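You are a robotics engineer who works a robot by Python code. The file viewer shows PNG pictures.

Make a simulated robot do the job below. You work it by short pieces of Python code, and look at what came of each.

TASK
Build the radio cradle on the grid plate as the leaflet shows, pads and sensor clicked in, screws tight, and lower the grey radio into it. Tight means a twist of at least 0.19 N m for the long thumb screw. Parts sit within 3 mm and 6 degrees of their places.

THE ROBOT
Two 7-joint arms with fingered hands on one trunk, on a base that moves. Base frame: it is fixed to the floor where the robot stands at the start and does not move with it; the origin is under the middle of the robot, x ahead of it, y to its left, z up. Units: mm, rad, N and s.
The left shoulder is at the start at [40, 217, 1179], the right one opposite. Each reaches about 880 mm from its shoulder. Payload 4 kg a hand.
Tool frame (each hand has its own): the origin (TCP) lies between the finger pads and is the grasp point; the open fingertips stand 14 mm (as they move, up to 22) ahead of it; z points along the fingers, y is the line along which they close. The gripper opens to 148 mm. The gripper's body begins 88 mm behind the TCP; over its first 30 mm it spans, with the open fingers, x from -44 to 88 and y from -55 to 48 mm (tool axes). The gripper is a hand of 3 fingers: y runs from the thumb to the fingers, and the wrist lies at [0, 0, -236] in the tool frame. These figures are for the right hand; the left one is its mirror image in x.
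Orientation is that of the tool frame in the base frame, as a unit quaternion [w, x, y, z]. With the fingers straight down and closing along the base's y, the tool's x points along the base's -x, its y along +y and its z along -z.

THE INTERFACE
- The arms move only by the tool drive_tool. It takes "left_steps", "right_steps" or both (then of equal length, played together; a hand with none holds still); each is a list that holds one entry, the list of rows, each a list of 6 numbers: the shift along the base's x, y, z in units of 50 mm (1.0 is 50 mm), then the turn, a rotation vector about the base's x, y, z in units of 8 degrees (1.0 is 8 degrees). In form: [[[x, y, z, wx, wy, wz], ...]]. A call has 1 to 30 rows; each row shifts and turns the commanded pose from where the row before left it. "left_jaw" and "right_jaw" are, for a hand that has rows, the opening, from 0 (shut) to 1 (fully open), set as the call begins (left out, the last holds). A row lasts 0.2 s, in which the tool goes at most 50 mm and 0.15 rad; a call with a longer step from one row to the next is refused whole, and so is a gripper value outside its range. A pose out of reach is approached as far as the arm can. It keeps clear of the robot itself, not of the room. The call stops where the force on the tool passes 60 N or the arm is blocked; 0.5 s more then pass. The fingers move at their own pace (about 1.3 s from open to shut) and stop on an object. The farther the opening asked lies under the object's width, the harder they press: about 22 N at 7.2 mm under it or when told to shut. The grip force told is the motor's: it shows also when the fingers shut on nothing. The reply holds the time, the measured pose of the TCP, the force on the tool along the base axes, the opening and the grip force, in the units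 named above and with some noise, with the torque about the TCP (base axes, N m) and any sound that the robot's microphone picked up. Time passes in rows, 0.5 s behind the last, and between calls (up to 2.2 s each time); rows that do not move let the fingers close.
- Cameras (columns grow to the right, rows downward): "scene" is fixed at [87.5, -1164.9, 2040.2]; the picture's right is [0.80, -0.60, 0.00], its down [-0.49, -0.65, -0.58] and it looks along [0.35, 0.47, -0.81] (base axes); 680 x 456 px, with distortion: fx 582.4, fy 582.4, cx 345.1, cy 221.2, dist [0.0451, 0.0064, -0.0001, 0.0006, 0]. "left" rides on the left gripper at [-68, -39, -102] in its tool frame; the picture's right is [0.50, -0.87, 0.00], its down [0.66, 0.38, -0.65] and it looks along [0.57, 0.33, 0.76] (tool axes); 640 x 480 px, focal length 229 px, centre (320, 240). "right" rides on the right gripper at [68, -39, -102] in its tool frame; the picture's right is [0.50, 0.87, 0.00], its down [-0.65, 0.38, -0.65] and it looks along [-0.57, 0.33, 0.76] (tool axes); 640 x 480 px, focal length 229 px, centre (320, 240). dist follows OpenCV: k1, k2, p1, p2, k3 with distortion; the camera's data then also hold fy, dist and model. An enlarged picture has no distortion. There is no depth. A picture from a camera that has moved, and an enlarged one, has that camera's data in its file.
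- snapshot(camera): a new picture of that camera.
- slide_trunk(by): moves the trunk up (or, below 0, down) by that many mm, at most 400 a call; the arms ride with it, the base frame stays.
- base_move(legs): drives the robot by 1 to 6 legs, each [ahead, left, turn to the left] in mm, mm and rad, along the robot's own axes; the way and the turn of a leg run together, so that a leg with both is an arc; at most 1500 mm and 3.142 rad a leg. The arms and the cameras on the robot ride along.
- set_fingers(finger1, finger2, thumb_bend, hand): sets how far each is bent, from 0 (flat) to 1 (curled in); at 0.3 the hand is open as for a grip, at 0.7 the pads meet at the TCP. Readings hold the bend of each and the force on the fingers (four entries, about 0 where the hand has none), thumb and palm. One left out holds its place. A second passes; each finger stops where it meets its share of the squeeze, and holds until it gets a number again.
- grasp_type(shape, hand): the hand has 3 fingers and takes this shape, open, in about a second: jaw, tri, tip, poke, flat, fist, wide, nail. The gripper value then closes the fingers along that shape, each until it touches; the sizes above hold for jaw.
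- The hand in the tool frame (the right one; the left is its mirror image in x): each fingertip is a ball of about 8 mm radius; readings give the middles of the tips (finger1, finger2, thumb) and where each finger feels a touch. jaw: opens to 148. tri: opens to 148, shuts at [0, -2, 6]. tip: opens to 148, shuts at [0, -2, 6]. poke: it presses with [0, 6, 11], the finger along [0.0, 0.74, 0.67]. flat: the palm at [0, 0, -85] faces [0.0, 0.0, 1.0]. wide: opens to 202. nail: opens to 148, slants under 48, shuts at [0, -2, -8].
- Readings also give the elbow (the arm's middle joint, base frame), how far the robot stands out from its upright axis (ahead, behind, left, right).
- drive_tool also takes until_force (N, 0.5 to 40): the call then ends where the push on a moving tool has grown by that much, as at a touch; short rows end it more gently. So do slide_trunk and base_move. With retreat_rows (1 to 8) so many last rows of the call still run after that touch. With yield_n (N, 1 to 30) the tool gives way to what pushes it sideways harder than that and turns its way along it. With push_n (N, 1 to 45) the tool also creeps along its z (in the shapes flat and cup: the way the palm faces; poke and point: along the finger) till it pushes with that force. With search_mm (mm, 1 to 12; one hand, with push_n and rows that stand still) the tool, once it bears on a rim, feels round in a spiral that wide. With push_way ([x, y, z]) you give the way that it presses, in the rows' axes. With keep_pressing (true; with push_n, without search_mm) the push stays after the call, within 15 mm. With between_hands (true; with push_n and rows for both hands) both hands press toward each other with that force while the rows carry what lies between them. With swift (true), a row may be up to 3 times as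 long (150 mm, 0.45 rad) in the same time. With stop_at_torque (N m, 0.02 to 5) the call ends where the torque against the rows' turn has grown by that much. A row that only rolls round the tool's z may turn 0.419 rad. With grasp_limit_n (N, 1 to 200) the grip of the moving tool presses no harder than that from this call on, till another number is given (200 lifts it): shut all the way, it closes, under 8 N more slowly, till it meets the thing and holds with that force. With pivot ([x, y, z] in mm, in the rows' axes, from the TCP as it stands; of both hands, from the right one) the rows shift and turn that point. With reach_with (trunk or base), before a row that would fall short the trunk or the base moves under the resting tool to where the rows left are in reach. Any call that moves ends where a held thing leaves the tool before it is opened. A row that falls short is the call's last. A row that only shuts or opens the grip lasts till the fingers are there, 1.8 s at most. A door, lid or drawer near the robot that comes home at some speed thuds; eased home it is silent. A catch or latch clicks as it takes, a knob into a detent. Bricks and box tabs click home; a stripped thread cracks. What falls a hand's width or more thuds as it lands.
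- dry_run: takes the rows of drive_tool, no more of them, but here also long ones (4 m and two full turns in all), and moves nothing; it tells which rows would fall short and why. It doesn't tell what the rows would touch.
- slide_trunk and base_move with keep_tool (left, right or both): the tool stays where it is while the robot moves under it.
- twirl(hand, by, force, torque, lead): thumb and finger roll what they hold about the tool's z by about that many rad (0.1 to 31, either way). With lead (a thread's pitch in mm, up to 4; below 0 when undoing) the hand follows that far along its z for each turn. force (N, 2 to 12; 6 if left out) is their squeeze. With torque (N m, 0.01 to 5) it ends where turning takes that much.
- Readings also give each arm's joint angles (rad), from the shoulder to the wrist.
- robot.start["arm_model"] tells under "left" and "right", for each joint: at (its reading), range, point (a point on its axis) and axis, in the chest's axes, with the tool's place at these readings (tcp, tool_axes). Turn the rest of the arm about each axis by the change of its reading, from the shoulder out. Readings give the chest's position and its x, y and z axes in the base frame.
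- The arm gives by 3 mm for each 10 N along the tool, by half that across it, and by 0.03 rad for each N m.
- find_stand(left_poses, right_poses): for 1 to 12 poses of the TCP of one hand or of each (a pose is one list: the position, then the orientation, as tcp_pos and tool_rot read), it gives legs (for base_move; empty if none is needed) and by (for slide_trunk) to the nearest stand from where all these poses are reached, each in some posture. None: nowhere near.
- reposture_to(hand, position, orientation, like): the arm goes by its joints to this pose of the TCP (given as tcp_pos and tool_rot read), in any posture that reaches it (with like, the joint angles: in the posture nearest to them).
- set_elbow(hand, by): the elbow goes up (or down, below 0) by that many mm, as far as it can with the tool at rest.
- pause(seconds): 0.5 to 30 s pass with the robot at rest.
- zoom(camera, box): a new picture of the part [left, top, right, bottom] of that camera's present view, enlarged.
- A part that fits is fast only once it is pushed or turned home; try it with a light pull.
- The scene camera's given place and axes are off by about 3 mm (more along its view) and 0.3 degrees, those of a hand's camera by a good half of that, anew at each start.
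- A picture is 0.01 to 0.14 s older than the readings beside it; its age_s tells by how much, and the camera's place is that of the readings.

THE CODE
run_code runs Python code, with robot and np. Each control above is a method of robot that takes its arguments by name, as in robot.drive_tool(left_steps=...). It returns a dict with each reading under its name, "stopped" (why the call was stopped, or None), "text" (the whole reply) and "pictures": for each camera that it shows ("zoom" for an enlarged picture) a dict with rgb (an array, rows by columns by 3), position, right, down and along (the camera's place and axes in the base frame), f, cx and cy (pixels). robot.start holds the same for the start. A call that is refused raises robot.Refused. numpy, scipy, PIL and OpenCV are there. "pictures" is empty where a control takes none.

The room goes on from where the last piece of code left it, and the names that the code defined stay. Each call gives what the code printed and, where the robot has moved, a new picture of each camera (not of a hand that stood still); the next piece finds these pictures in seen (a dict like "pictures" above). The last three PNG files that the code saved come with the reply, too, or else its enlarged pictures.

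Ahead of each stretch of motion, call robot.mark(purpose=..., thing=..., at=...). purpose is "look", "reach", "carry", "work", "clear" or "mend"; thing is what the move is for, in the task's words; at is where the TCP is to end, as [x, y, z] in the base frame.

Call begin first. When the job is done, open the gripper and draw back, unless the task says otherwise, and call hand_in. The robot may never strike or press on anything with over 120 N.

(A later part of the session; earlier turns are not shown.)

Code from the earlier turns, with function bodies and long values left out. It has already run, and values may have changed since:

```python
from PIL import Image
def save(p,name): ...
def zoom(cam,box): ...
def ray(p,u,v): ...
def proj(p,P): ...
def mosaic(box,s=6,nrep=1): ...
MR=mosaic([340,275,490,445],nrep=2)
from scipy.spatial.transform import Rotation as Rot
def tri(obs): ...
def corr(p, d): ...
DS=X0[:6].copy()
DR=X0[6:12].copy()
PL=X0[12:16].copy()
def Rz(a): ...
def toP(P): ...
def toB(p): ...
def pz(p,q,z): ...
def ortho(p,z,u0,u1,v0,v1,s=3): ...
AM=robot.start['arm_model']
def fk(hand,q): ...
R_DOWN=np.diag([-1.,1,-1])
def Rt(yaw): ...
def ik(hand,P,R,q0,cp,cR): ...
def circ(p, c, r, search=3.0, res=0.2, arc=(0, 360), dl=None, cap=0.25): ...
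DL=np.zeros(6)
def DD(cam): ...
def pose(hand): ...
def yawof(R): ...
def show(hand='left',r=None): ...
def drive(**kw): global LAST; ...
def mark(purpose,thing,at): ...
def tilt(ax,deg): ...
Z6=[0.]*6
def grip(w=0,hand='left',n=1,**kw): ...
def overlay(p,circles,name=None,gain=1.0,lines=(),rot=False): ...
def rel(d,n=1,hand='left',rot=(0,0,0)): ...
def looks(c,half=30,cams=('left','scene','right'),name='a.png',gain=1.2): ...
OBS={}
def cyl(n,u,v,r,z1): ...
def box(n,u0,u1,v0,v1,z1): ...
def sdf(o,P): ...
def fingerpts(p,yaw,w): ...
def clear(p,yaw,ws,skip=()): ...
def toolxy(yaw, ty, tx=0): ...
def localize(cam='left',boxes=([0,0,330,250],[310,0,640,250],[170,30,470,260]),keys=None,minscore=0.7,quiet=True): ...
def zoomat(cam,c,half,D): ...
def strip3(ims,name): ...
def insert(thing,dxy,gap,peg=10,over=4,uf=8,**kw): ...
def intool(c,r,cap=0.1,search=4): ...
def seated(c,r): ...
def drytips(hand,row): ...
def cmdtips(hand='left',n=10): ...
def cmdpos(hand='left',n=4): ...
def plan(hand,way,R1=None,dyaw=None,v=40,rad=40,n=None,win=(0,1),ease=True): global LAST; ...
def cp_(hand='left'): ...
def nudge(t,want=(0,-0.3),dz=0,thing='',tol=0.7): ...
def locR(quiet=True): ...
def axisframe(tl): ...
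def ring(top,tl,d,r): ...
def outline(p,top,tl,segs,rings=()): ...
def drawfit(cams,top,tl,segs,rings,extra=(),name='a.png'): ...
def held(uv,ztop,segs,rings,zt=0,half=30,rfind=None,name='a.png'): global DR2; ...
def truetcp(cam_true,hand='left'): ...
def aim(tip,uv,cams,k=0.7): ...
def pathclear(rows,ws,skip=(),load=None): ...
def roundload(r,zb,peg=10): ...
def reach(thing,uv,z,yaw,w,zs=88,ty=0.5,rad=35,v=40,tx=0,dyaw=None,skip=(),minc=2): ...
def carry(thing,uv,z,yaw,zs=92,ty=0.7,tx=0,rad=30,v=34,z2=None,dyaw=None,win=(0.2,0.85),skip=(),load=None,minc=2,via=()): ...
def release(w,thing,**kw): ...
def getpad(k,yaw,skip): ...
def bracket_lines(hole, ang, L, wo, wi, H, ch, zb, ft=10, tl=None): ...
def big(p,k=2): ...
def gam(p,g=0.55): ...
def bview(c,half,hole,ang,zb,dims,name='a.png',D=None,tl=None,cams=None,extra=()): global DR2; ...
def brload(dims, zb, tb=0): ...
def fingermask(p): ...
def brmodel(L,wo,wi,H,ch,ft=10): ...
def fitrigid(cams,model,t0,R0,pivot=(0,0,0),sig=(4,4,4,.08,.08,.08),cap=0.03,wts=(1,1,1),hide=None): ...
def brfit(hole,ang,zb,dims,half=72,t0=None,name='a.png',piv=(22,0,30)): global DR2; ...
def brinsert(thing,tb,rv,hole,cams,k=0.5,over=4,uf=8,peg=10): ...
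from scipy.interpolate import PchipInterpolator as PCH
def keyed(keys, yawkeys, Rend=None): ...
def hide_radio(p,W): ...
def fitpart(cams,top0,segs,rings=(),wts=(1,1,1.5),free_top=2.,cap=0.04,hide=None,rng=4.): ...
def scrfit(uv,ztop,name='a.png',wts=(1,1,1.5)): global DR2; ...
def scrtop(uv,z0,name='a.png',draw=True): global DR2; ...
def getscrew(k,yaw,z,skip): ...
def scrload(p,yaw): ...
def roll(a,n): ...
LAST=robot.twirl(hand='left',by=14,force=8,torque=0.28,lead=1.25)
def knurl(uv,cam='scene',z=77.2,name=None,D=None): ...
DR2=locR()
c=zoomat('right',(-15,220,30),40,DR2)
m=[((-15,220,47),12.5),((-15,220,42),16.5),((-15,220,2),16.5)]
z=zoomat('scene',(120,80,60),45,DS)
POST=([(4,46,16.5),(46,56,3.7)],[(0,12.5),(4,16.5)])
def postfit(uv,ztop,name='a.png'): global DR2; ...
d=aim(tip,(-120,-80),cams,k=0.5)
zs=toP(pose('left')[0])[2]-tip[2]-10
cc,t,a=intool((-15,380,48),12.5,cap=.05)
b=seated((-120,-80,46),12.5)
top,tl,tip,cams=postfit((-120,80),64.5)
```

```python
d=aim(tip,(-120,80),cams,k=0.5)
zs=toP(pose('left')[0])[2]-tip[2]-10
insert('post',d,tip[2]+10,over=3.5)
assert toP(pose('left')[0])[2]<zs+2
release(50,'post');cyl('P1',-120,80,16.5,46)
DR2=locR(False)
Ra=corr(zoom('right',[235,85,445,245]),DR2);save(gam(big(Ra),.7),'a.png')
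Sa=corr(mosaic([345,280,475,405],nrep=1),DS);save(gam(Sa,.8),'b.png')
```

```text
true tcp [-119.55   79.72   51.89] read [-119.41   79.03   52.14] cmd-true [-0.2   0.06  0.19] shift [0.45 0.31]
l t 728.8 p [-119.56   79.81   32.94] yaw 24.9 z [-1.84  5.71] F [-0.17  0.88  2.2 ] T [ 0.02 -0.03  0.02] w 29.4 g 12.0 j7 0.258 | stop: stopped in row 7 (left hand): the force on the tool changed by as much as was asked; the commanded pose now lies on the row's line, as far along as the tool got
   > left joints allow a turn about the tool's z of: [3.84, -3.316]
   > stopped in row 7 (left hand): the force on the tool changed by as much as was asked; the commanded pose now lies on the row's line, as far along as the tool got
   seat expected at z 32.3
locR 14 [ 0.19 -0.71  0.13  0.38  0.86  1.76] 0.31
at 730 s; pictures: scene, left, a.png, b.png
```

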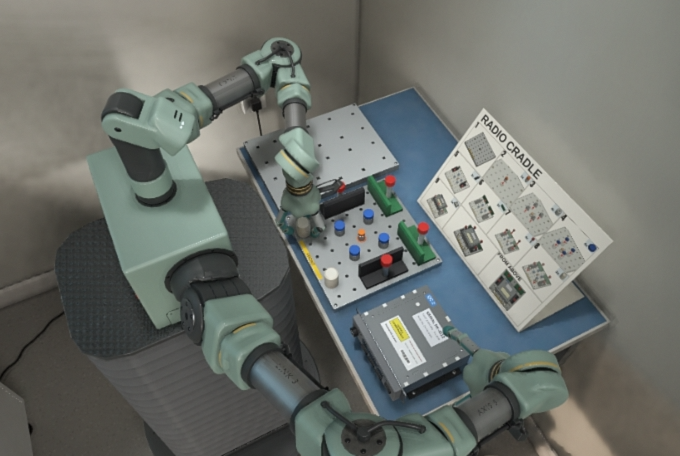

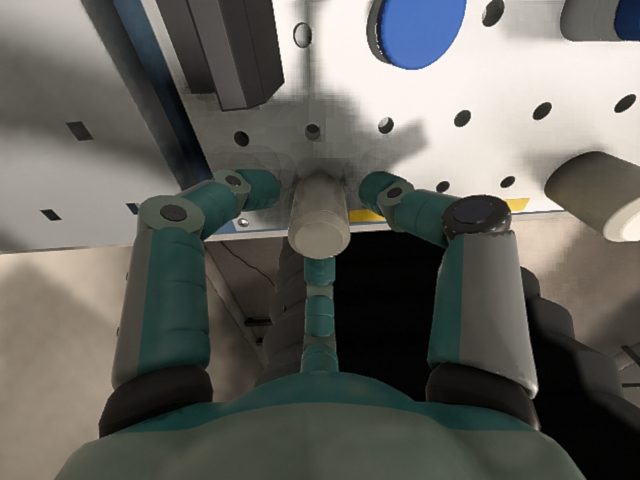

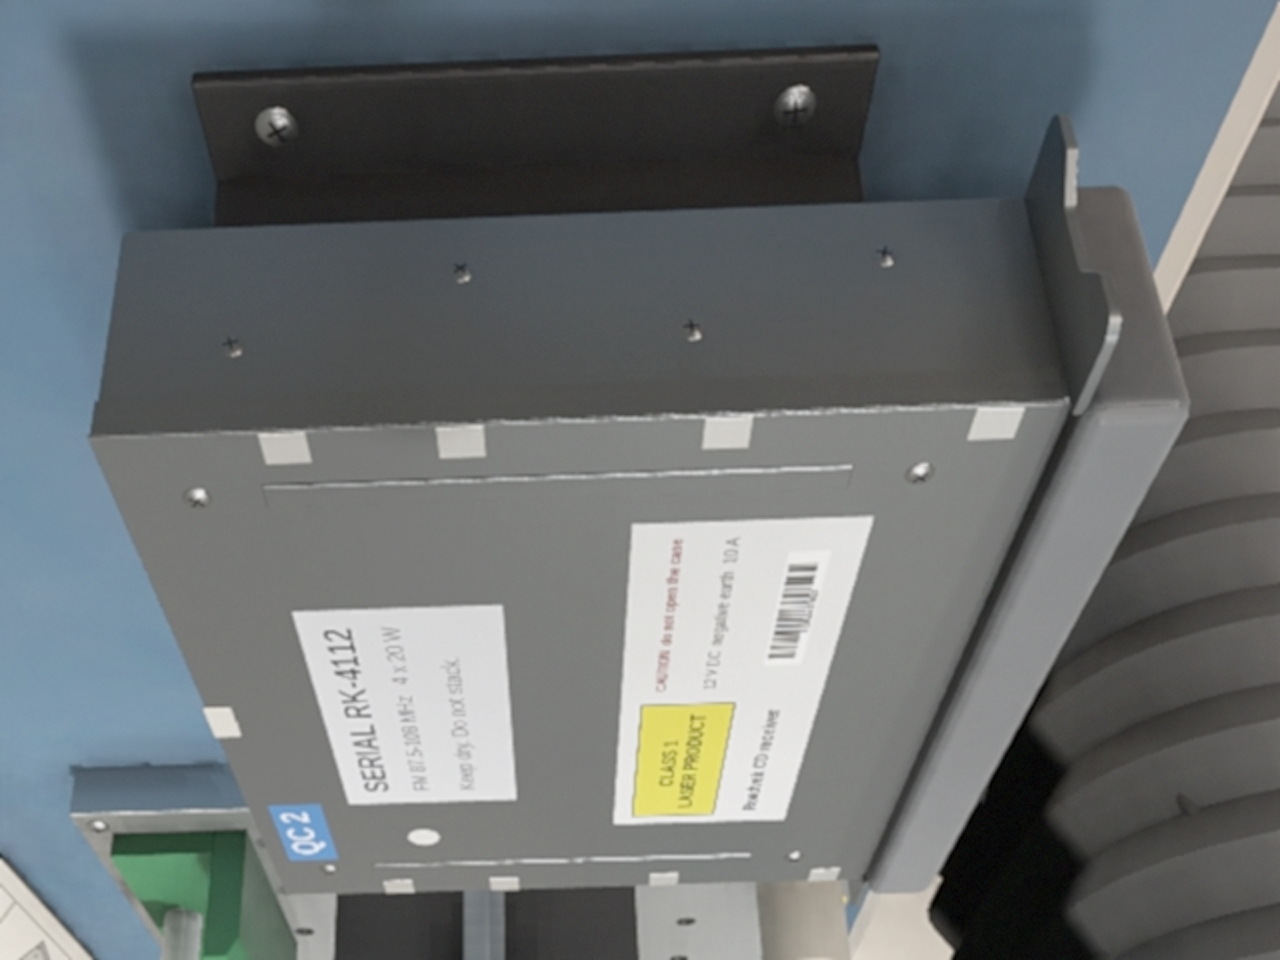

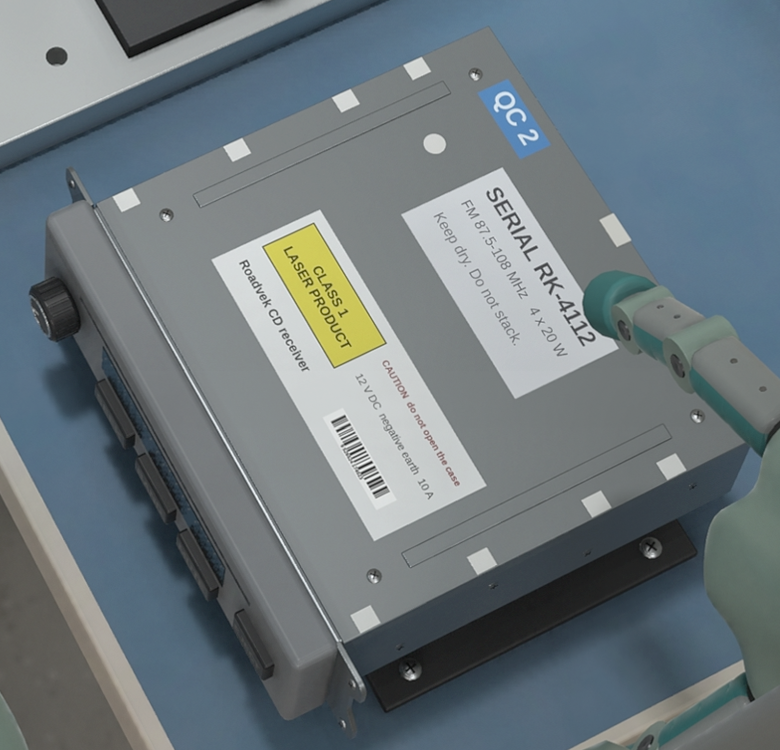

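```python
Rb=big(Ra)
F=dict(dot=((424,837),(434,144)),ser_rl=((349,804),(503,167)),ser_fl=((516,799),(401,213)),ser_fr=((503,605),(516,399)),
big_rl=((614,824),(321,210)),big_fl=((783,820),(211,259)),big_fr=((873,517),(375,541)),big_rr=((632,524),(486,486)),
s_rr=((198,497),(697,416)),s_fr=((920,472),(374,576)),s_rl=((330,869),(475,74)),s_fl=((795,856),(166,215)),c_rl=((283,893),(490,26)),c_fr=((1067,401),(340,642)),
stand_f=((795,105),(410,669)),stand_r=((276,126),(651,547)),ear_top=((1114,319),(361,684)),ear_bot=((1062,118),(352,731)))
for k,(a,b) in F.items():
    P,e=tri([(Rb,*a),(Sa,*b)]);print(k,toP(P),e)
ZT=64
cR=corr(MR,DS)
for z in [62,64,66]: print(z,[pz(cR,q,z) for q in [(520,57),(787,467),(370,672),(125,236)]])
def onv(p,q,v):
    o,d=ray(p,*q);o=toP(o);d=Rz(PL[3]).T@d;return o+d*(v-o[1])/d[1]
for q in [(91,436),(1067,401),(125,234),(1024,198),(1185,405),(1128,192)]: print(onv(Rb,q,-389))
print(LAST['right_joint angles'],LAST['left_joint angles'],toP(LAST['chest position']),toP(LAST['left_elbow']),toP(LAST['right_elbow']),LAST['trunk travel left (down, up)'])
```

```text
dot [   9.   -243.95   65.43] [0.29, 0.29]
ser_rl [  26.28 -263.07   65.69] [0.12, 0.12]
ser_fl [ -15.76 -262.45   65.33] [0.01, 0.01]
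ser_fr [ -15.9  -341.28   65.68] [0.02, 0.02]
big_rl [ -40.88 -249.     65.95] [0.05, 0.05]
big_fl [ -84.94 -248.24   65.71] [0.13, 0.13]
big_fr [ -84.86 -363.85   65.82] [0.02, 0.02]
big_rr [ -40.95 -363.4    65.05] [0.25, 0.25]
s_rr [  37.17 -373.93   64.78] [0.18, 0.18]
s_fr [ -91.09 -374.06   64.94] [0.09, 0.09]
s_rl [  37.   -225.83   65.01] [0.17, 0.17]
s_fl [ -91.24 -225.95   65.13] [0.11, 0.11]
c_rl [  52.7  -210.89   64.66] [0.45, 0.45]
c_fr [-112.24 -388.43   63.88] [0.21, 0.21]
stand_f [ -75.03 -385.98  -16.14] [0.15, 0.15]
stand_r [  25.77 -385.53  -16.96] [0.05, 0.05]
ear_top [-113.6  -404.45   63.98] [1.02, 1.02]
ear_bot [-113.13 -405.45   18.68] [1.05, 1.05]
62 [array([  53.04, -210.17,   62.  ]), array([  52.31, -388.77,   62.  ]), array([-111.62, -387.76,   62.  ]), array([-111.41, -210.19,   62.  ])]
64 [array([  52.26, -211.02,   64.  ]), array([  51.53, -389.31,   64.  ]), array([-112.11, -388.31,   64.  ]), array([-111.91, -211.05,   64.  ])]
66 [array([  51.47, -211.88,   66.  ]), array([  50.74, -389.86,   66.  ]), array([-112.61, -388.85,   66.  ]), array([-112.41, -211.91,   66.  ])]
[  51.88 -389.     64.42]
[-112.16 -389.     64.23]
[  51.11 -389.     15.93]
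[-112.98 -389.     15.55]
[-131.26 -389.     66.  ]
[-131.75 -389.     15.04]
[-0.452, 1.955, 0.232, 1.59, -1.227, 1.553, 0.093] [1.491, 0.438, -1.747, 2.375, -2.334, 1.789, 0.258] [-425.48    0.32  333.84] [-45.72 346.66 300.94] [-302.04 -549.49  449.74] [-345.0, 161.0]
at 730 s; pictures: none, as the robot has not moved
```

```python
def toolpts(w,hand):
    P,rad=fingerpts(np.zeros(3),0,w);T=P@R_DOWN   # plate axes at yaw 0 -> tool axes
    if hand=='right': T=T*[-1,1,1]
    ex=np.array([[0,0,-170],[0,0,-205],[0,0,-240]]);return np.r_[T,ex],np.r_[rad,42,50,58]
box('radio',-135,52,-389,-211,65);box('earL',-114.5,-111.5,-211,-193,65);box('earR',-114.5,-111.5,-407,-389,65)
def simrows(hand,rows,ws,skip=()):
    P=cmdpos(hand);R=pose(hand)[1];out=[];tr=[]
    for i,r_ in enumerate(rows):
        for s_ in range(2):
            P=P+np.array(r_[:3])*25;R=Rot.from_rotvec(np.array(r_[3:])*np.radians(4)).as_matrix()@R
            for w in ws(i):
                T,rad=toolpts(w,hand);W=toP(P+T@R.T)
                out+=[(round(float((sdf(o,W)-rad).min()),1),n,i) for n,o in OBS.items() if n not in skip]
        tr.append((W,rad))
    best={}
    for c,n,i in out: best[n]=min(best.get(n,(999,0)),(c,i))
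    return sorted([(c,n,i) for n,(c,i) in best.items()])[:5],tr
def keyed2(hand,keys,R1,win,via_long=False):
    p=cp_(hand);R0=pose(hand)[1];n=keys[-1][0];ts=np.arange(n+1)
    K=[(-1,p),(0,p)]+[(t,np.array(q,float)) for t,q in keys]+[(n+1,np.array(keys[-1][1],float))]
    dP=np.diff(toB(PCH([k[0] for k in K],np.array([k[1] for k in K]))(ts)),axis=0)
    rv=Rot.from_matrix(R1@R0.T).as_rotvec();dR=np.diff(np.clip((ts-win[0])/(win[1]-win[0]),0,1))[:,None]*rv
    assert np.linalg.norm(dP,axis=1).max()<49.5 and np.linalg.norm(dR,axis=1).max()<0.1495,(np.linalg.norm(dP,axis=1).max(),np.linalg.norm(dR,axis=1).max())
    return np.c_[dP/50,dR/np.radians(8)].tolist()
AL=40;WO=96
RL=tilt([1,0,0],-AL)@Rt(0);RRt=tilt([1,0,0],AL)@Rt(180)
def tcpfor(tipmid,R): return np.array(tipmid,float)-Rz(PL[3]).T@(R@np.array([0,(WO/2+8)/2,6]))
gl=tcpfor((-36,-211+8.5+6,54.5),RL);gr=tcpfor((-36,-389-8.5-6,54.5),RRt);print(gl,gr)
p=cp_()
lrows=keyed2('left',[(2,p+[0,0,28]),(4,p+[6,-8,72]),(8,(-85,-20,140)),(14,(-40,-185,135)),(18,gl+[0,10,32]),(22,gl)],RL,(5,16))
rrows=keyed2('right',[(8,(-28,-435,160)),(14,(-34,-410,135)),(18,gr+[0,-10,32]),(22,gr)],RRt,(0,17))
cl,tl_=simrows('left',lrows,lambda i:[50,WO]);cr,tr_=simrows('right',rrows,lambda i:[148,WO] if i<5 else [WO]);print(cl,cr,sep='\n')
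print('hands apart',min((np.linalg.norm(a[0][:,None]-b[0][None],axis=2)-a[1][:,None]-b[1][None]).min() for a,b in zip(tl_,tr_)))
print(robot.dry_run(left_steps=[lrows],right_steps=[rrows])['text'])
ex=rel((0,0,78),2)+rel((31,300,0),7)+rel((0,0,-61),2)
sm=lambda rows:[np.sum(rows[:8],0).tolist(),np.sum(rows[8:14],0).tolist(),np.sum(rows[14:],0).tolist()]
print(robot.dry_run(left_steps=[sm(lrows)+ex],right_steps=[sm(rrows)+ex])['text'])
cpos=np.array(LAST['chest position']);cax=np.array(LAST['chest axes']).T
for hand,g,R in [('left',gl,RL),('right',gr,RRt)]:
    q=np.array(LAST[hand+'_joint angles'])
    if hand=='right': q[6]=-1.5
    for d in [(0,0,0),(0,0,78),(31,300,78),(31,300,17)]:
        q,e=ik(hand,toB(g+d),R,q,cpos,cax);print(hand,d,q,round(e,1),toP(cax@fk(hand,q)[2][3]+cpos))
```

```text
[ -36.   -214.09   77.09] [ -36.   -385.91   77.09]
[(-2.3, 'radio', 21), (7.9, 'P1', 0), (14.8, 'earL', 21), (25.3, 'T1', 21), (29.5, 'BLw', 0)]
[(6.5, 'radio', 21), (14.8, 'earR', 21), (147.0, 'earL', 21), (175.7, 'leaf0', 21), (187.6, 'leaf1', 21)]
hands apart 62.30453355601202
every row is in reach
left fingertips at the last pose, as now bent (base frame): [[558.0, -748.0, 901.0], [501.0, -739.0, 902.0], [522.0, -781.0, 934.0]]
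right fingertips at the last pose, as now bent (base frame): [[560.0, -961.0, 886.0], [420.0, -935.0, 886.0], [508.0, -856.0, 965.0]]
every row is in reach
left fingertips at the last pose, as now bent (base frame): [[644.0, -459.0, 918.0], [588.0, -450.0, 919.0], [609.0, -492.0, 951.0]]
right fingertips at the last pose, as now bent (base frame): [[647.0, -672.0, 903.0], [507.0, -646.0, 903.0], [595.0, -566.0, 982.0]]
left (0, 0, 0) [ 1.28  0.07 -1.48  1.77 -2.23  1.17 -0.21] 0.0 [-38.54 215.65 233.06]
left (0, 0, 78) [ 1.42  0.06 -1.39  1.8  -2.13  1.26 -0.2 ] 0.0 [-27.55 212.03 285.2 ]
left (31, 300, 78) [ 1.33  0.86 -1.24  2.07 -1.74  1.33 -0.8 ] 0.0 [-136.91  477.74  282.02]
left (31, 300, 17) [ 1.21  0.86 -1.29  2.06 -1.81  1.23 -0.83] 0.0 [-145.43  477.73  250.88]
right (0, 0, 0) [-0.89  1.85  0.43  1.65 -0.96  1.26 -2.1 ] 0.0 [-284.04 -561.91  384.08]
right (0, 0, 78) [-0.63  1.83  0.4   1.68 -1.08  1.47 -2.01] 0.0 [-306.11 -564.93  401.8 ]
right (31, 300, 78) [-0.94  2.46  0.67  2.08 -0.67  0.5  -1.23] 0.1 [-136.84 -429.98  489.24]
right (31, 300, 17) [-1.09  2.48  0.64  2.06 -0.69  0.37 -1.25] 0.0 [-113.13 -424.3   451.94]
at 730 s; pictures: scene
```

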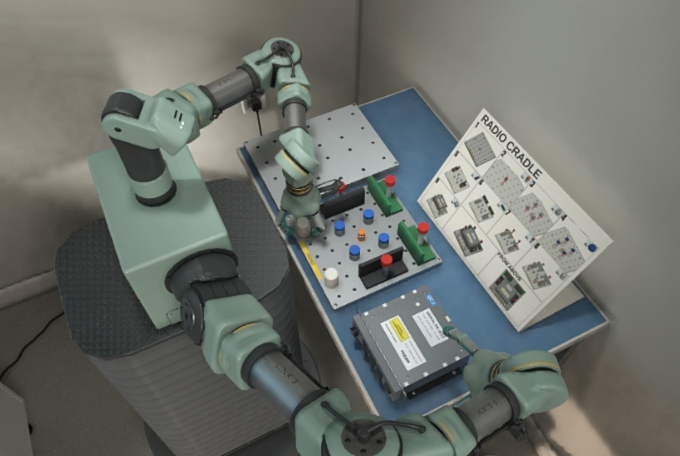

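```python
def jac(hand,q):
    p,R,_=fk(hand,q);J=np.zeros((6,7))
    for k in range(7):
        d=q.copy();d[k]+=1e-5;p2,R2,_=fk(hand,d);J[:,k]=np.r_[p2-p,250*Rot.from_matrix(R2@R.T).as_rotvec()]/1e-5
    return J
def track(hand,q,P,R,n=12):
    p0,R0,_=fk(hand,q);Pc=cax.T@(toB(P)-cpos);rv=Rot.from_matrix(cax.T@R@R0.T).as_rotvec();q=q.copy()
    for s in np.linspace(0,1,n+1)[1:]:
        for it in range(4):
            p,r,_=fk(hand,q);e=np.r_[p0+(Pc-p0)*s-p,250*Rot.from_matrix(Rot.from_rotvec(rv*s).as_matrix()@R0@r.T).as_rotvec()]
            q+=np.linalg.pinv(jac(hand,q))@e
    return q
def info(hand,q): return '%s elbow %s sv %.0f'%(q,toP(cax@fk(hand,q)[2][3]+cpos).round(),np.linalg.svd(jac(hand,q))[1][-1])
def swivel(hand,q,dz):
    q=q.copy();p0,R0,pts=fk(hand,q);z0=pts[3][2]
    for it in range(300):
        J=jac(hand,q);n=np.linalg.svd(J)[2][-1];g=(fk(hand,q+n*1e-4)[2][3][2]-fk(hand,q)[2][3][2])/1e-4
        e=z0+dz-fk(hand,q)[2][3][2]
        if abs(e)<1: break
        q+=n*np.clip(e/g,-.03,.03);p,r,_=fk(hand,q);q+=np.linalg.pinv(J)@np.r_[p0-p,250*Rot.from_matrix(R0@r.T).as_rotvec()]
    return q
q0=np.array(LAST['right_joint angles'])
for al in [40,30]:
    R=tilt([1,0,0],al)@Rt(180);g=tcpfor((-36,-403.5,54.5),R)
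    for dz in [0,-80,-160]:
        q=swivel('right',q0,dz) if dz else q0.copy();print(al,dz,'now',info('right',q))
        q=track('right',q,g,R);print('    stand ',info('right',q))
        q=track('right',q,g+[0,0,78],R,4);q=track('right',q,g+[31,300,78],R);q=track('right',q,g+[31,300,17],R,4);print('    cradle',info('right',q))
```

```text
40 0 now [-0.45  1.96  0.23  1.59 -1.23  1.55  0.09] elbow [-300. -550.  451.] sv 75
    stand  [-0.95  1.82  0.52  1.65 -1.02  1.29 -2.07] elbow [-288. -564.  375.] sv 72
    cradle [-1.14  2.44  0.73  2.06 -0.89  0.42 -1.1 ] elbow [-116. -436.  437.] sv 61
40 -80 now [-1.01  1.75  1.09  1.59 -1.65  1.89  0.14] elbow [-304. -569.  371.] sv 97
    stand  [-1.33  1.74  1.03  1.65 -1.22  1.41 -2.  ] elbow [-301. -570.  340.] sv 86
    cradle [-1.39  2.3   1.11  2.06 -1.38  0.71 -0.83] elbow [-129. -470.  368.] sv 59
40 -160 now [-2.2   1.83  2.59  1.59 -2.16  2.36 -0.01] elbow [-286. -563.  291.] sv 54
    stand  [-2.66  1.84  2.68  1.65 -1.68  1.79 -1.95] elbow [-314. -563.  250.] sv 61
    cradle [-2.33  2.45  2.45  2.06 -2.17  1.78 -1.04] elbow [-161. -432.  148.] sv 116
30 0 now [-0.45  1.96  0.23  1.59 -1.23  1.55  0.09] elbow [-300. -550.  451.] sv 75
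    stand  [-0.87  1.85  0.5   1.77 -1.23  1.22 -1.82] elbow [-286. -562.  387.] sv 76
    cradle [-1.08  2.55  0.72  2.07 -1.19  0.5  -0.75] elbow [-102. -402.  462.] sv 53
30 -80 now [-1.01  1.75  1.09  1.59 -1.65  1.89  0.14] elbow [-304. -569.  371.] sv 97
    stand  [-1.28  1.75  1.04  1.77 -1.43  1.39 -1.77] elbow [-298. -569.  346.] sv 91
    cradle [-1.38  2.38  1.17  2.07 -1.61  0.91 -0.63] elbow [-109. -446.  377.] sv 69
30 -160 now [-2.2   1.83  2.59  1.59 -2.16  2.36 -0.01] elbow [-286. -563.  291.] sv 54
    stand  [-2.54  1.82  2.57  1.77 -1.83  1.78 -1.79] elbow [-308. -564.  260.] sv 67
    cradle [-2.21  2.5   2.33  2.07 -2.33  1.95 -1.  ] elbow [-132. -414.  167.] sv 124
at 730 s; pictures: none, as the robot has not moved
```

```python
def margin(hand,q):
    rg=np.array(AM[hand]['range']);return min((q-rg[:,0]).min(),(rg[:,1]-q).min())
cpos0=np.array(LAST['chest position'])
for du,dv,dz in [(0,0,0),(0,0,-80),(0,0,-140),(-60,0,-100),(0,60,-100)]:
    cpos=cpos0+Rz(PL[3])@[du,dv,dz];print('--',du,dv,dz)
    for hand,g,R in [('left',gl,RL),('right',gr,RRt)]:
        q=track(hand,np.array(LAST[hand+'_joint angles']),g+[0,0,60],R);q=track(hand,q,g,R,3);a=info(hand,q);m=margin(hand,q)
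        q=track(hand,q,g+[0,0,78],R,3);q=track(hand,q,g+[31,300,78],R,8);m=min(m,margin(hand,q));q=track(hand,q,g+[31,300,17],R,3)
        print(hand,'stand',a,'\n      cradle',info(hand,q),'margin %.2f'%min(m,margin(hand,q)))
cpos=cpos0
```

```text
-- 0 0 0
left stand [ 1.27  0.07 -1.46  1.77 -2.25  1.19 -0.22] elbow [-40. 215. 228.] sv 84 
      cradle [ 1.22  0.86 -1.3   2.06 -1.8   1.22 -0.83] elbow [-145.  478.  253.] sv 88 margin 0.44
right stand [-0.93  1.83  0.49  1.65 -1.    1.28 -2.08] elbow [-287. -564.  377.] sv 71 
      cradle [-1.13  2.44  0.71  2.06 -0.85  0.41 -1.12] elbow [-116. -434.  440.] sv 62 margin 0.03
-- 0 0 -80
left stand [ 1.4   0.06 -1.37  1.8  -2.16  1.3  -0.21] elbow [-28. 211. 199.] sv 90 
      cradle [ 1.33  0.85 -1.17  2.07 -1.75  1.41 -0.8 ] elbow [-134.  475.  203.] sv 99 margin 0.44
right stand [-0.66  1.8   0.47  1.68 -1.12  1.5  -1.99] elbow [-308. -567.  315.] sv 74 
      cradle [-0.94  2.41  0.76  2.08 -0.8   0.59 -1.13] elbow [-144. -442.  405.] sv 74 margin 0.15
-- 0 0 -140
left stand [ 1.51  0.04 -1.29  1.78 -2.07  1.37 -0.23] elbow [-25. 206. 180.] sv 93 
      cradle [ 1.42  0.82 -1.09  2.04 -1.7   1.54 -0.8 ] elbow [-123.  468.  169.] sv 105 margin 0.44
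right stand [-0.52  1.82  0.48  1.66 -1.16  1.66 -1.96] elbow [-314. -565.  272.] sv 79 
      cradle [-0.82  2.41  0.79  2.05 -0.74  0.74 -1.15] elbow [-166. -443.  374.] sv 83 margin 0.16
-- -60 0 -100
left stand [ 1.45  0.04 -1.33  1.57 -2.01  1.31 -0.45] elbow [-86. 205. 197.] sv 86 
      cradle [ 1.4   0.76 -1.19  1.82 -1.7   1.49 -0.98] elbow [-169.  450.  198.] sv 97 margin 0.44
right stand [-0.9   1.97  0.65  1.45 -1.02  1.56 -2.09] elbow [-309. -543.  315.] sv 77 
      cradle [-1.02  2.46  0.87  1.82 -0.77  0.81 -1.28] elbow [-185. -427.  373.] sv 80 margin 0.10
-- 0 60 -100
left stand [ 1.44 -0.11 -1.35  1.61 -2.15  1.32 -0.24] elbow [-33. 210. 196.] sv 88 
      cradle [ 1.37  0.68 -1.16  2.06 -1.84  1.44 -0.64] elbow [-93. 487. 186.] sv 100 margin 0.29
right stand [-0.61  1.81  0.42  1.46 -1.18  1.73 -2.22] elbow [-311. -506.  300.] sv 67 
      cradle [-0.86  2.26  0.72  2.04 -0.82  0.8  -1.3 ] elbow [-186. -423.  379.] sv 81 margin 0.29
at 730 s; pictures: none, as the robot has not moved
```

```python
gl=tcpfor((-36,-211+8.5+9,54.5),RL);gr=tcpfor((-36,-389-8.5-9,54.5),RRt);up=np.array([0,0,120.])
p=cp_()
lrows=keyed2('left',[(2,p+[0,0,30]),(4,p+[6,-10,80]),(9,(-80,-60,165)),(17,gl+up)],RL,(4,15))
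rrows=keyed2('right',[(9,(-30,-420,190)),(17,gr+up)],RRt,(0,17))
cl,tl_=simrows('left',lrows,lambda i:[50,WO] if i<4 else [WO]);cr,tr_=simrows('right',rrows,lambda i:[148,WO] if i<5 else [WO]);print(cl,cr,sep='\n')
print('hands apart',min((np.linalg.norm(a[0][:,None]-b[0][None],axis=2)-a[1][:,None]-b[1][None]).min() for a,b in zip(tl_,tr_)))
t=robot.dry_run(left_steps=[lrows],right_steps=[rrows])['text'];print(t);assert t.startswith('every') and min(cl[0][0],cr[0][0])>3
mark('reach','grey radio',gr+up)
LAST=robot.grasp_type(shape='tip',hand='right')
drive(left_steps=[lrows],right_steps=[rrows],left_jaw=WO/148,right_jaw=WO/148,grasp_limit_n=200)
def tips(hand):
    P,R=pose(hand);return toP(P+np.array(LAST[hand+'_fingertips'])@R.T)
def show2():
    for h in('left','right'): show(h);print('   tips',tips(h).round(1).tolist(),'ff',LAST[h+'_finger forces'],'q',LAST[h+'_joint angles'])
show2();print(cp_('left'),cp_('right'),LAST['trunk travel left (down, up)'])
```

```text
[(7.9, 'P1', 0), (29.5, 'BLw', 0), (30.1, 'BLf', 0), (35.4, 'S3', 0), (58.9, 'T3', 0)]
[(99.4, 'radio', 13), (104.8, 'earR', 16), (200.3, 'leaf2', 3), (203.4, 'leaf1', 3), (203.4, 'leaf3', 4)]
hands apart 68.3045335560119
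every row is in reach
left fingertips at the last pose, as now bent (base frame): [[558.0, -746.0, 1021.0], [502.0, -736.0, 1022.0], [523.0, -778.0, 1054.0]]
right fingertips at the last pose, as now bent (base frame): [[559.0, -964.0, 1006.0], [420.0, -938.0, 1006.0], [507.0, -859.0, 1085.0]]
l t 734.9 p [ -36.73 -211.53  196.74] yaw 0.3 z [   2.16 -645.29] F [ 0.78 -0.36  0.  ] T [0.   0.04 0.01] w 94.9 g 0.0 j7 -0.192 | stop: None
   > left joints allow a turn about the tool's z of: [2.967, -3.84]
   > right joints allow a turn about the tool's z of: [5.934, -1.047]
   tips [[11.4, -193.3, 174.4], [-84.2, -193.9, 174.4], [-36.5, -258.4, 228.2]] ff [0.1, 0.1, 0.1, 0.0, 0.0, 0.1] q [1.484, 0.065, -1.323, 1.822, -2.098, 1.339, -0.192]
r t 734.9 p [ -35.9  -388.4   197.04] yaw 179.9 z [ -0.22 647.1 ] F [ 0.33 -0.65  0.1 ] T [ 0.   -0.02  0.02] w 95.8 g 0.1 j7 -1.963 | stop: None
   > left joints allow a turn about the tool's z of: [2.967, -3.84]
   > right joints allow a turn about the tool's z of: [5.934, -1.047]
   tips [[13.3, -405.9, 174.0], [-83.9, -406.1, 173.8], [-35.2, -342.2, 228.5]] ff [0.1, 0.1, 0.0, 0.1, 0.0, 0.0] q [-0.511, 1.803, 0.435, 1.682, -1.155, 1.613, -1.963]
[ -36.16 -211.17  197.08] [ -36.09 -389.09  197.08] [-345.0, 161.0]
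at 735 s; pictures: scene, right, left
```

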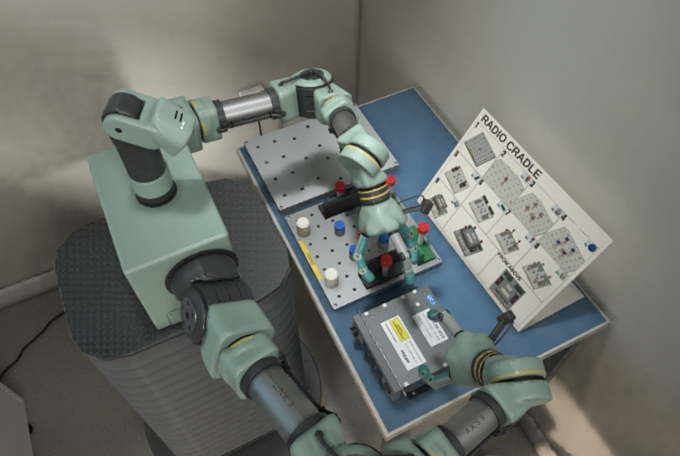

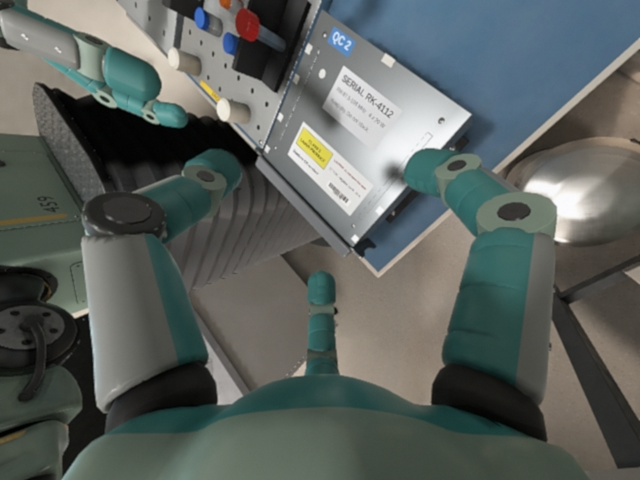

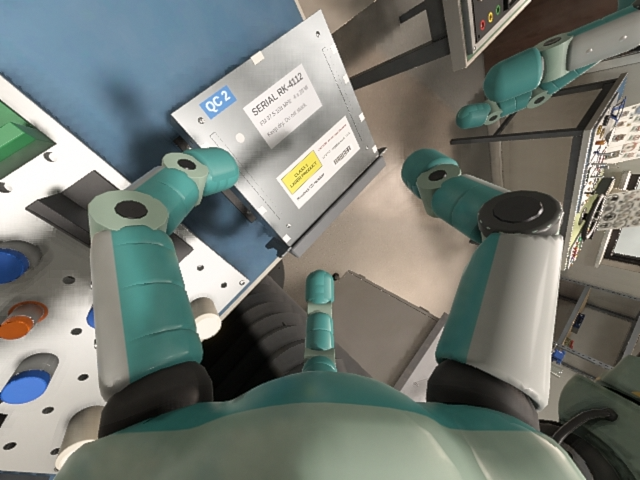

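```python
ZT=65.2
im=ortho(corr(MR,DS),ZT,-150,70,-415,-185,s=4.5);Image.fromarray(im).save('a.png')
z=zoom('left',[160,0,400,260]);save(z,'b.png');LA=z
z=zoom('right',[240,0,490,270]);save(z,'c.png');RA=z
```

```text
at 735 s; pictures: a.png, b.png, c.png
```

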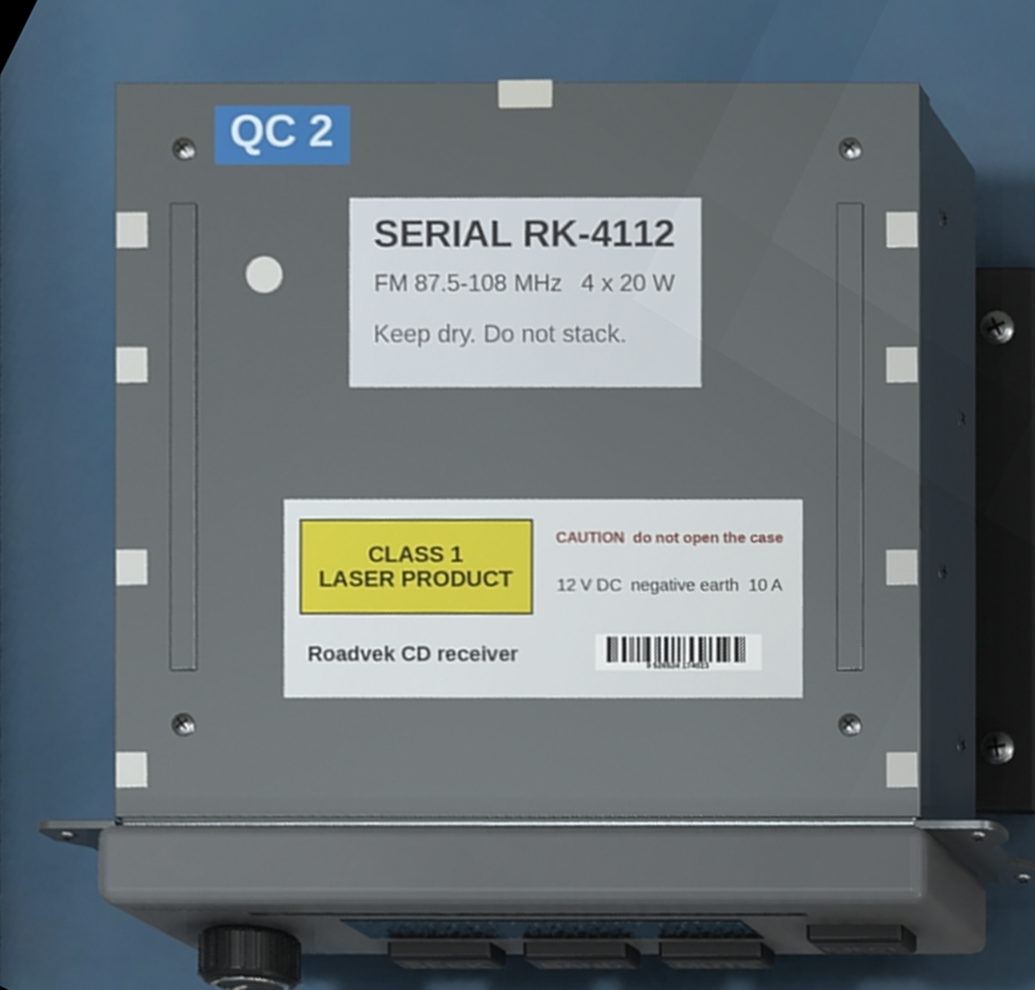

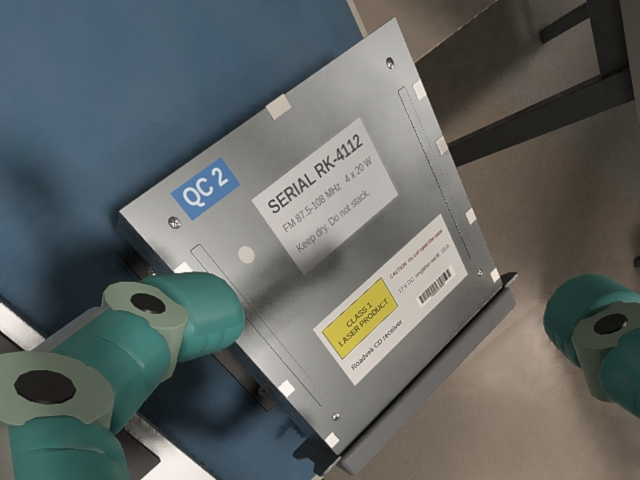

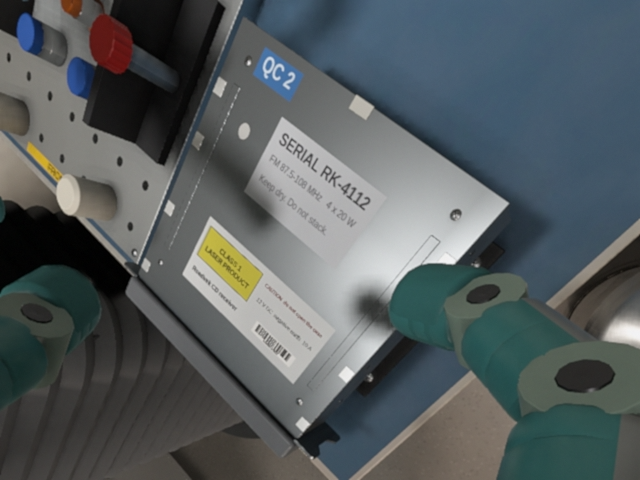

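```python
R_ORG=np.array([-31.2,-299.85,ZT])
def px2(x,y): return np.array([70-(y+.5)/4.5,-185-(x+.5)/4.5,ZT])-R_ORG
def rect(x0,x1,y0,y1): return [px2(x0,y0),px2(x1,y0),px2(x1,y1),px2(x0,y1),px2(x0,y0)]
RLINES=[rect(349,701,197.5,386.5),rect(283.5,802,499.5,696.5),rect(215,349.5,105.5,163.5),[px2(116,815),px2(116,83),px2(919,83),px2(919,815)],rect(498.5,552,80,107)]
RLINES+=[rect(x0,x1,y,y+35) for x0,x1 in[(116,147),(886.5,917)] for y in(212,347,549,752)]
P_=[];T_=[]
for l in RLINES:
    for a,b in zip(l[:-1],l[1:]):
        n=max(2,int(np.linalg.norm(b-a)/2.5))
        for t in (np.arange(n)+.5)/n: P_.append(a+(b-a)*t);T_.append((b-a)/np.linalg.norm(b-a))
RMODEL=(np.array(P_),np.array(T_),lambda Q:np.zeros(Q.shape[:-1],bool))
def radlines(t,R):
    bot=[[px2(x,y)+[0,0,-49.6] for x,y in[(116,815),(116,83),(919,83),(919,815)]]]
    return [np.array(l)@R.T+t for l in RLINES[:4]+bot]
cs=[corr(LA,DL),corr(RA,DR)]
for c in cs:
    t,R=fitrigid([c],RMODEL,R_ORG,np.eye(3),cap=.05);print(t-R_ORG,np.degrees(Rot.from_matrix(R).as_rotvec()))
mark('reach','grey radio',gr)
LAST=robot.slide_trunk(by=-120,until_force=8);show2();print(cp_('left'),cp_('right'),LAST['trunk travel left (down, up)'])
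```

```text
fit n [426] med 0.21 sd [0.05 0.11 0.21 0.11 0.13 0.05]
[0.83 0.1  0.07] [ 0.02 -0.02  0.07]
fit n [387] med 0.21 sd [0.07 0.1  0.23 0.14 0.17 0.07]
[-0.32 -1.85  0.83] [-0.02  0.23  0.2 ]
l t 743.0 p [ -35.61 -211.01   77.34] yaw 0.3 z [   2.16 -645.29] F [-0.81 -0.56 -0.2 ] T [ 0.   -0.01 -0.01] w 94.9 g 0.0 j7 -0.197 | stop: None
   tips [[12.5, -192.7, 55.0], [-83.1, -193.4, 55.0], [-35.4, -257.9, 108.8]] ff [0.0, 0.1, 0.0, 0.0, 0.1, 0.1] q [1.475, 0.063, -1.316, 1.82, -2.108, 1.346, -0.197]
r t 743.0 p [ -35.94 -390.35   77.14] yaw 179.9 z [ -0.22 647.1 ] F [ 0.15 -0.28  0.1 ] T [-0.01 -0.01  0.  ] w 95.8 g 0.0 j7 -1.963 | stop: None
   tips [[13.2, -407.9, 54.1], [-84.0, -408.0, 53.9], [-35.2, -344.1, 108.6]] ff [0.0, 0.0, 0.0, 0.1, 0.1, 0.0] q [-0.531, 1.796, 0.456, 1.679, -1.166, 1.618, -1.963]
[ -36.14 -211.25   77.91] [ -35.98 -389.03   78.33] [-225.0, 281.0]
at 743 s; pictures: scene, right, left
```

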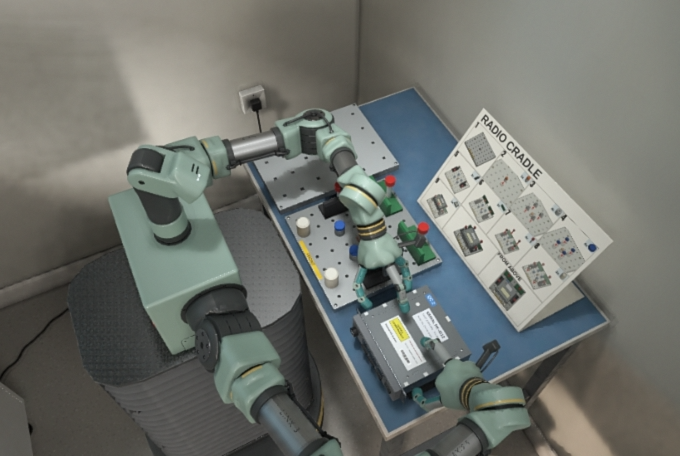

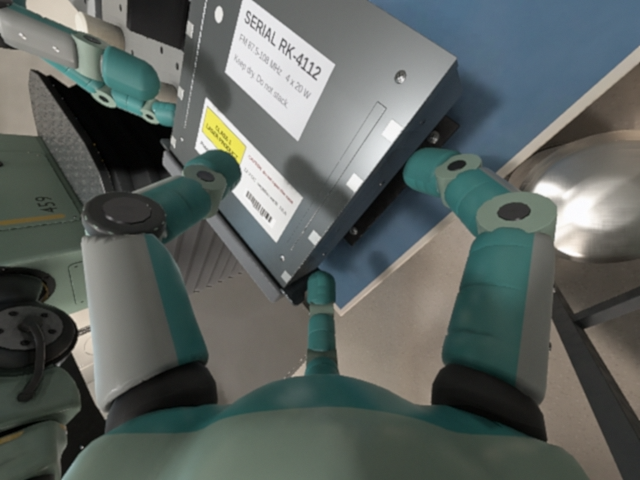

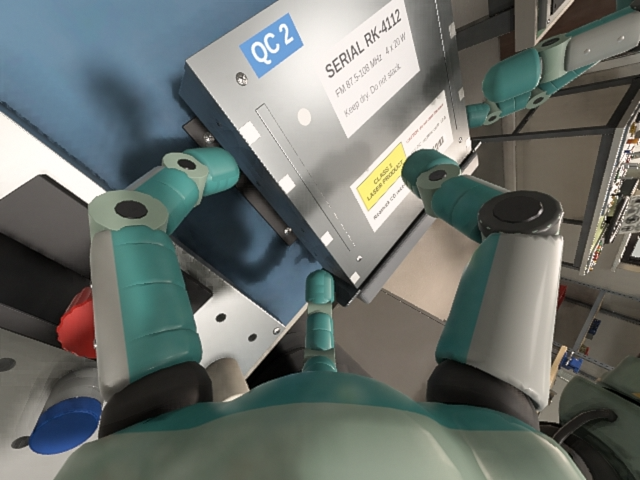

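```python
def radio_by(hand,t0,R0=np.eye(3)):
    p=corr(zoom(hand,[150,0,490,300]),DD(hand));t,R=fitrigid([p],RMODEL,t0,R0,cap=.05)
    loc=(tips(hand)-t)@R;print(hand,'radio',t,np.degrees(Rot.from_matrix(R).as_rotvec()),'tips in radio',loc[:2].round(1).tolist());return t,R,loc,p
_,_,ll,_=radio_by('left',R_ORG);_,_,lr,_=radio_by('right',R_ORG)
gL=ll[:2,1].mean()-89.1-8.5;gR=-lr[:2,1].mean()-89.3-8.5;print(gL,gR)
```

```text
fit n [351] med 0.38 sd [0.05 0.08 0.1  0.06 0.09 0.05]
left radio [ -30.52 -299.88   66.  ] [-0.08 -0.12 -0.01] tips in radio [[43.0, 107.2, -11.0], [-52.6, 106.5, -10.8]]
fit n [340] med 0.41 sd [0.06 0.08 0.11 0.06 0.09 0.05]
right radio [ -30.43 -302.27   66.09] [0.02 0.12 0.01] tips in radio [[43.7, -105.6, -11.9], [-53.5, -105.7, -12.3]]
9.23540884377607 7.887035632907995
at 743 s; pictures: 2892_zoom.png, 2893_zoom.png
```

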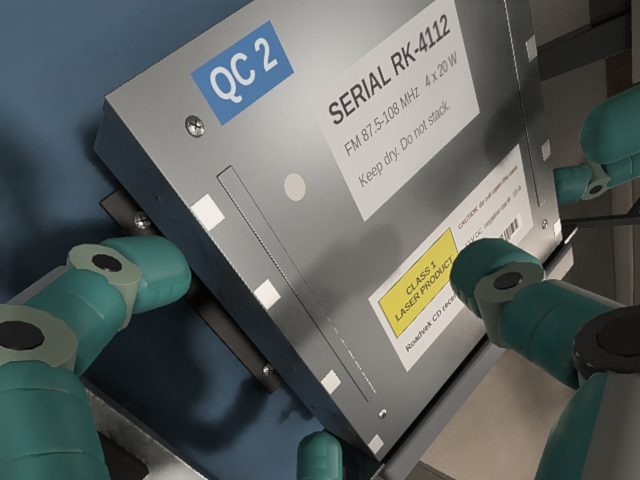

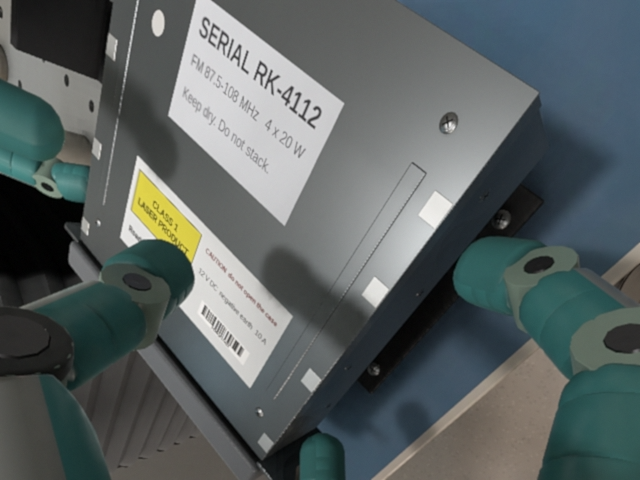

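```python
mark('reach','grey radio',gr+[0,8,0])
drive(left_steps=[rel((0,-8.7,0),3)],right_steps=[rel((0,7.4,0.5),3)])
print([np.array(LAST[h+'_force'])@Rz(PL[3]) for h in('left','right')])
mark('work','grey radio',gr+[0,14,0])
drive(left_steps=[[Z6]*8],right_steps=[[Z6]*8],push_n=16,between_hands=True);show2()
print(LAST['left_fingertips'],LAST['right_fingertips'],cp_('left'),cp_('right'))
_,_,ll,_=radio_by('left',R_ORG);_,_,lr,_=radio_by('right',R_ORG)
```

```text
[array([-0.58, -0.72,  0.2 ]), array([0.18, 0.14, 0.  ])]
l t 746.5 p [ -36.86 -223.67   76.74] yaw 0.3 z [  -1.11 -624.06] F [-0.31 21.93  1.5 ] T [ 0.61 -0.01 -0.08] w 98.8 g 0.1 j7 -0.202 | stop: None
   > left joints allow a turn about the tool's z of: [2.967, -3.665]
   > right joints allow a turn about the tool's z of: [5.76, -1.047]
   tips [[11.7, -203.3, 52.1], [-85.8, -203.2, 53.4], [-36.4, -271.4, 106.9]] ff [10.6, 11.1, 0.0, 0.0, 0.1, 0.1] q [1.494, 0.016, -1.33, 1.768, -2.103, 1.363, -0.202]
r t 746.5 p [ -35.9  -377.21   78.54] yaw 179.8 z [  1.95 630.56] F [ -1.5 -18.3  -0.9] T [-0.52  0.09  0.07] w 99.2 g 0.2 j7 -1.899 | stop: None
   > left joints allow a turn about the tool's z of: [2.967, -3.665]
   > right joints allow a turn about the tool's z of: [5.76, -1.047]
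   tips [[12.6, -396.5, 54.6], [-84.9, -397.5, 54.2], [-35.2, -330.3, 109.0]] ff [8.5, 9.8, 0.1, 0.0, 0.0, 0.0] q [-0.529, 1.812, 0.461, 1.726, -1.162, 1.569, -1.899]
[[-48.8, 30.9, 6.5], [48.7, 31.0, 5.5], [0.0, -56.1, 6.2]] [[48.6, 29.9, 6.5], [-48.9, 31.2, 6.0], [0.6, -55.6, 5.9]] [ -36.21 -230.69   77.96] [ -35.76 -370.37   78.79]
fit n [342] med 0.39 sd [0.05 0.07 0.09 0.06 0.09 0.05]
left radio [ -30.9  -300.56   66.03] [-0.03 -0.13  0.16] tips in radio [[42.8, 97.1, -14.0], [-54.7, 97.5, -12.5]]
fit n [318] med 0.41 sd [0.05 0.07 0.1  0.06 0.1  0.05]
right radio [ -32.12 -302.72   65.55] [-0.09  0.08  0.04] tips in radio [[44.7, -93.8, -11.0], [-52.8, -94.7, -11.6]]
at 746 s; pictures: scene, right, left, 2920_zoom.png, 2921_zoom.png
```

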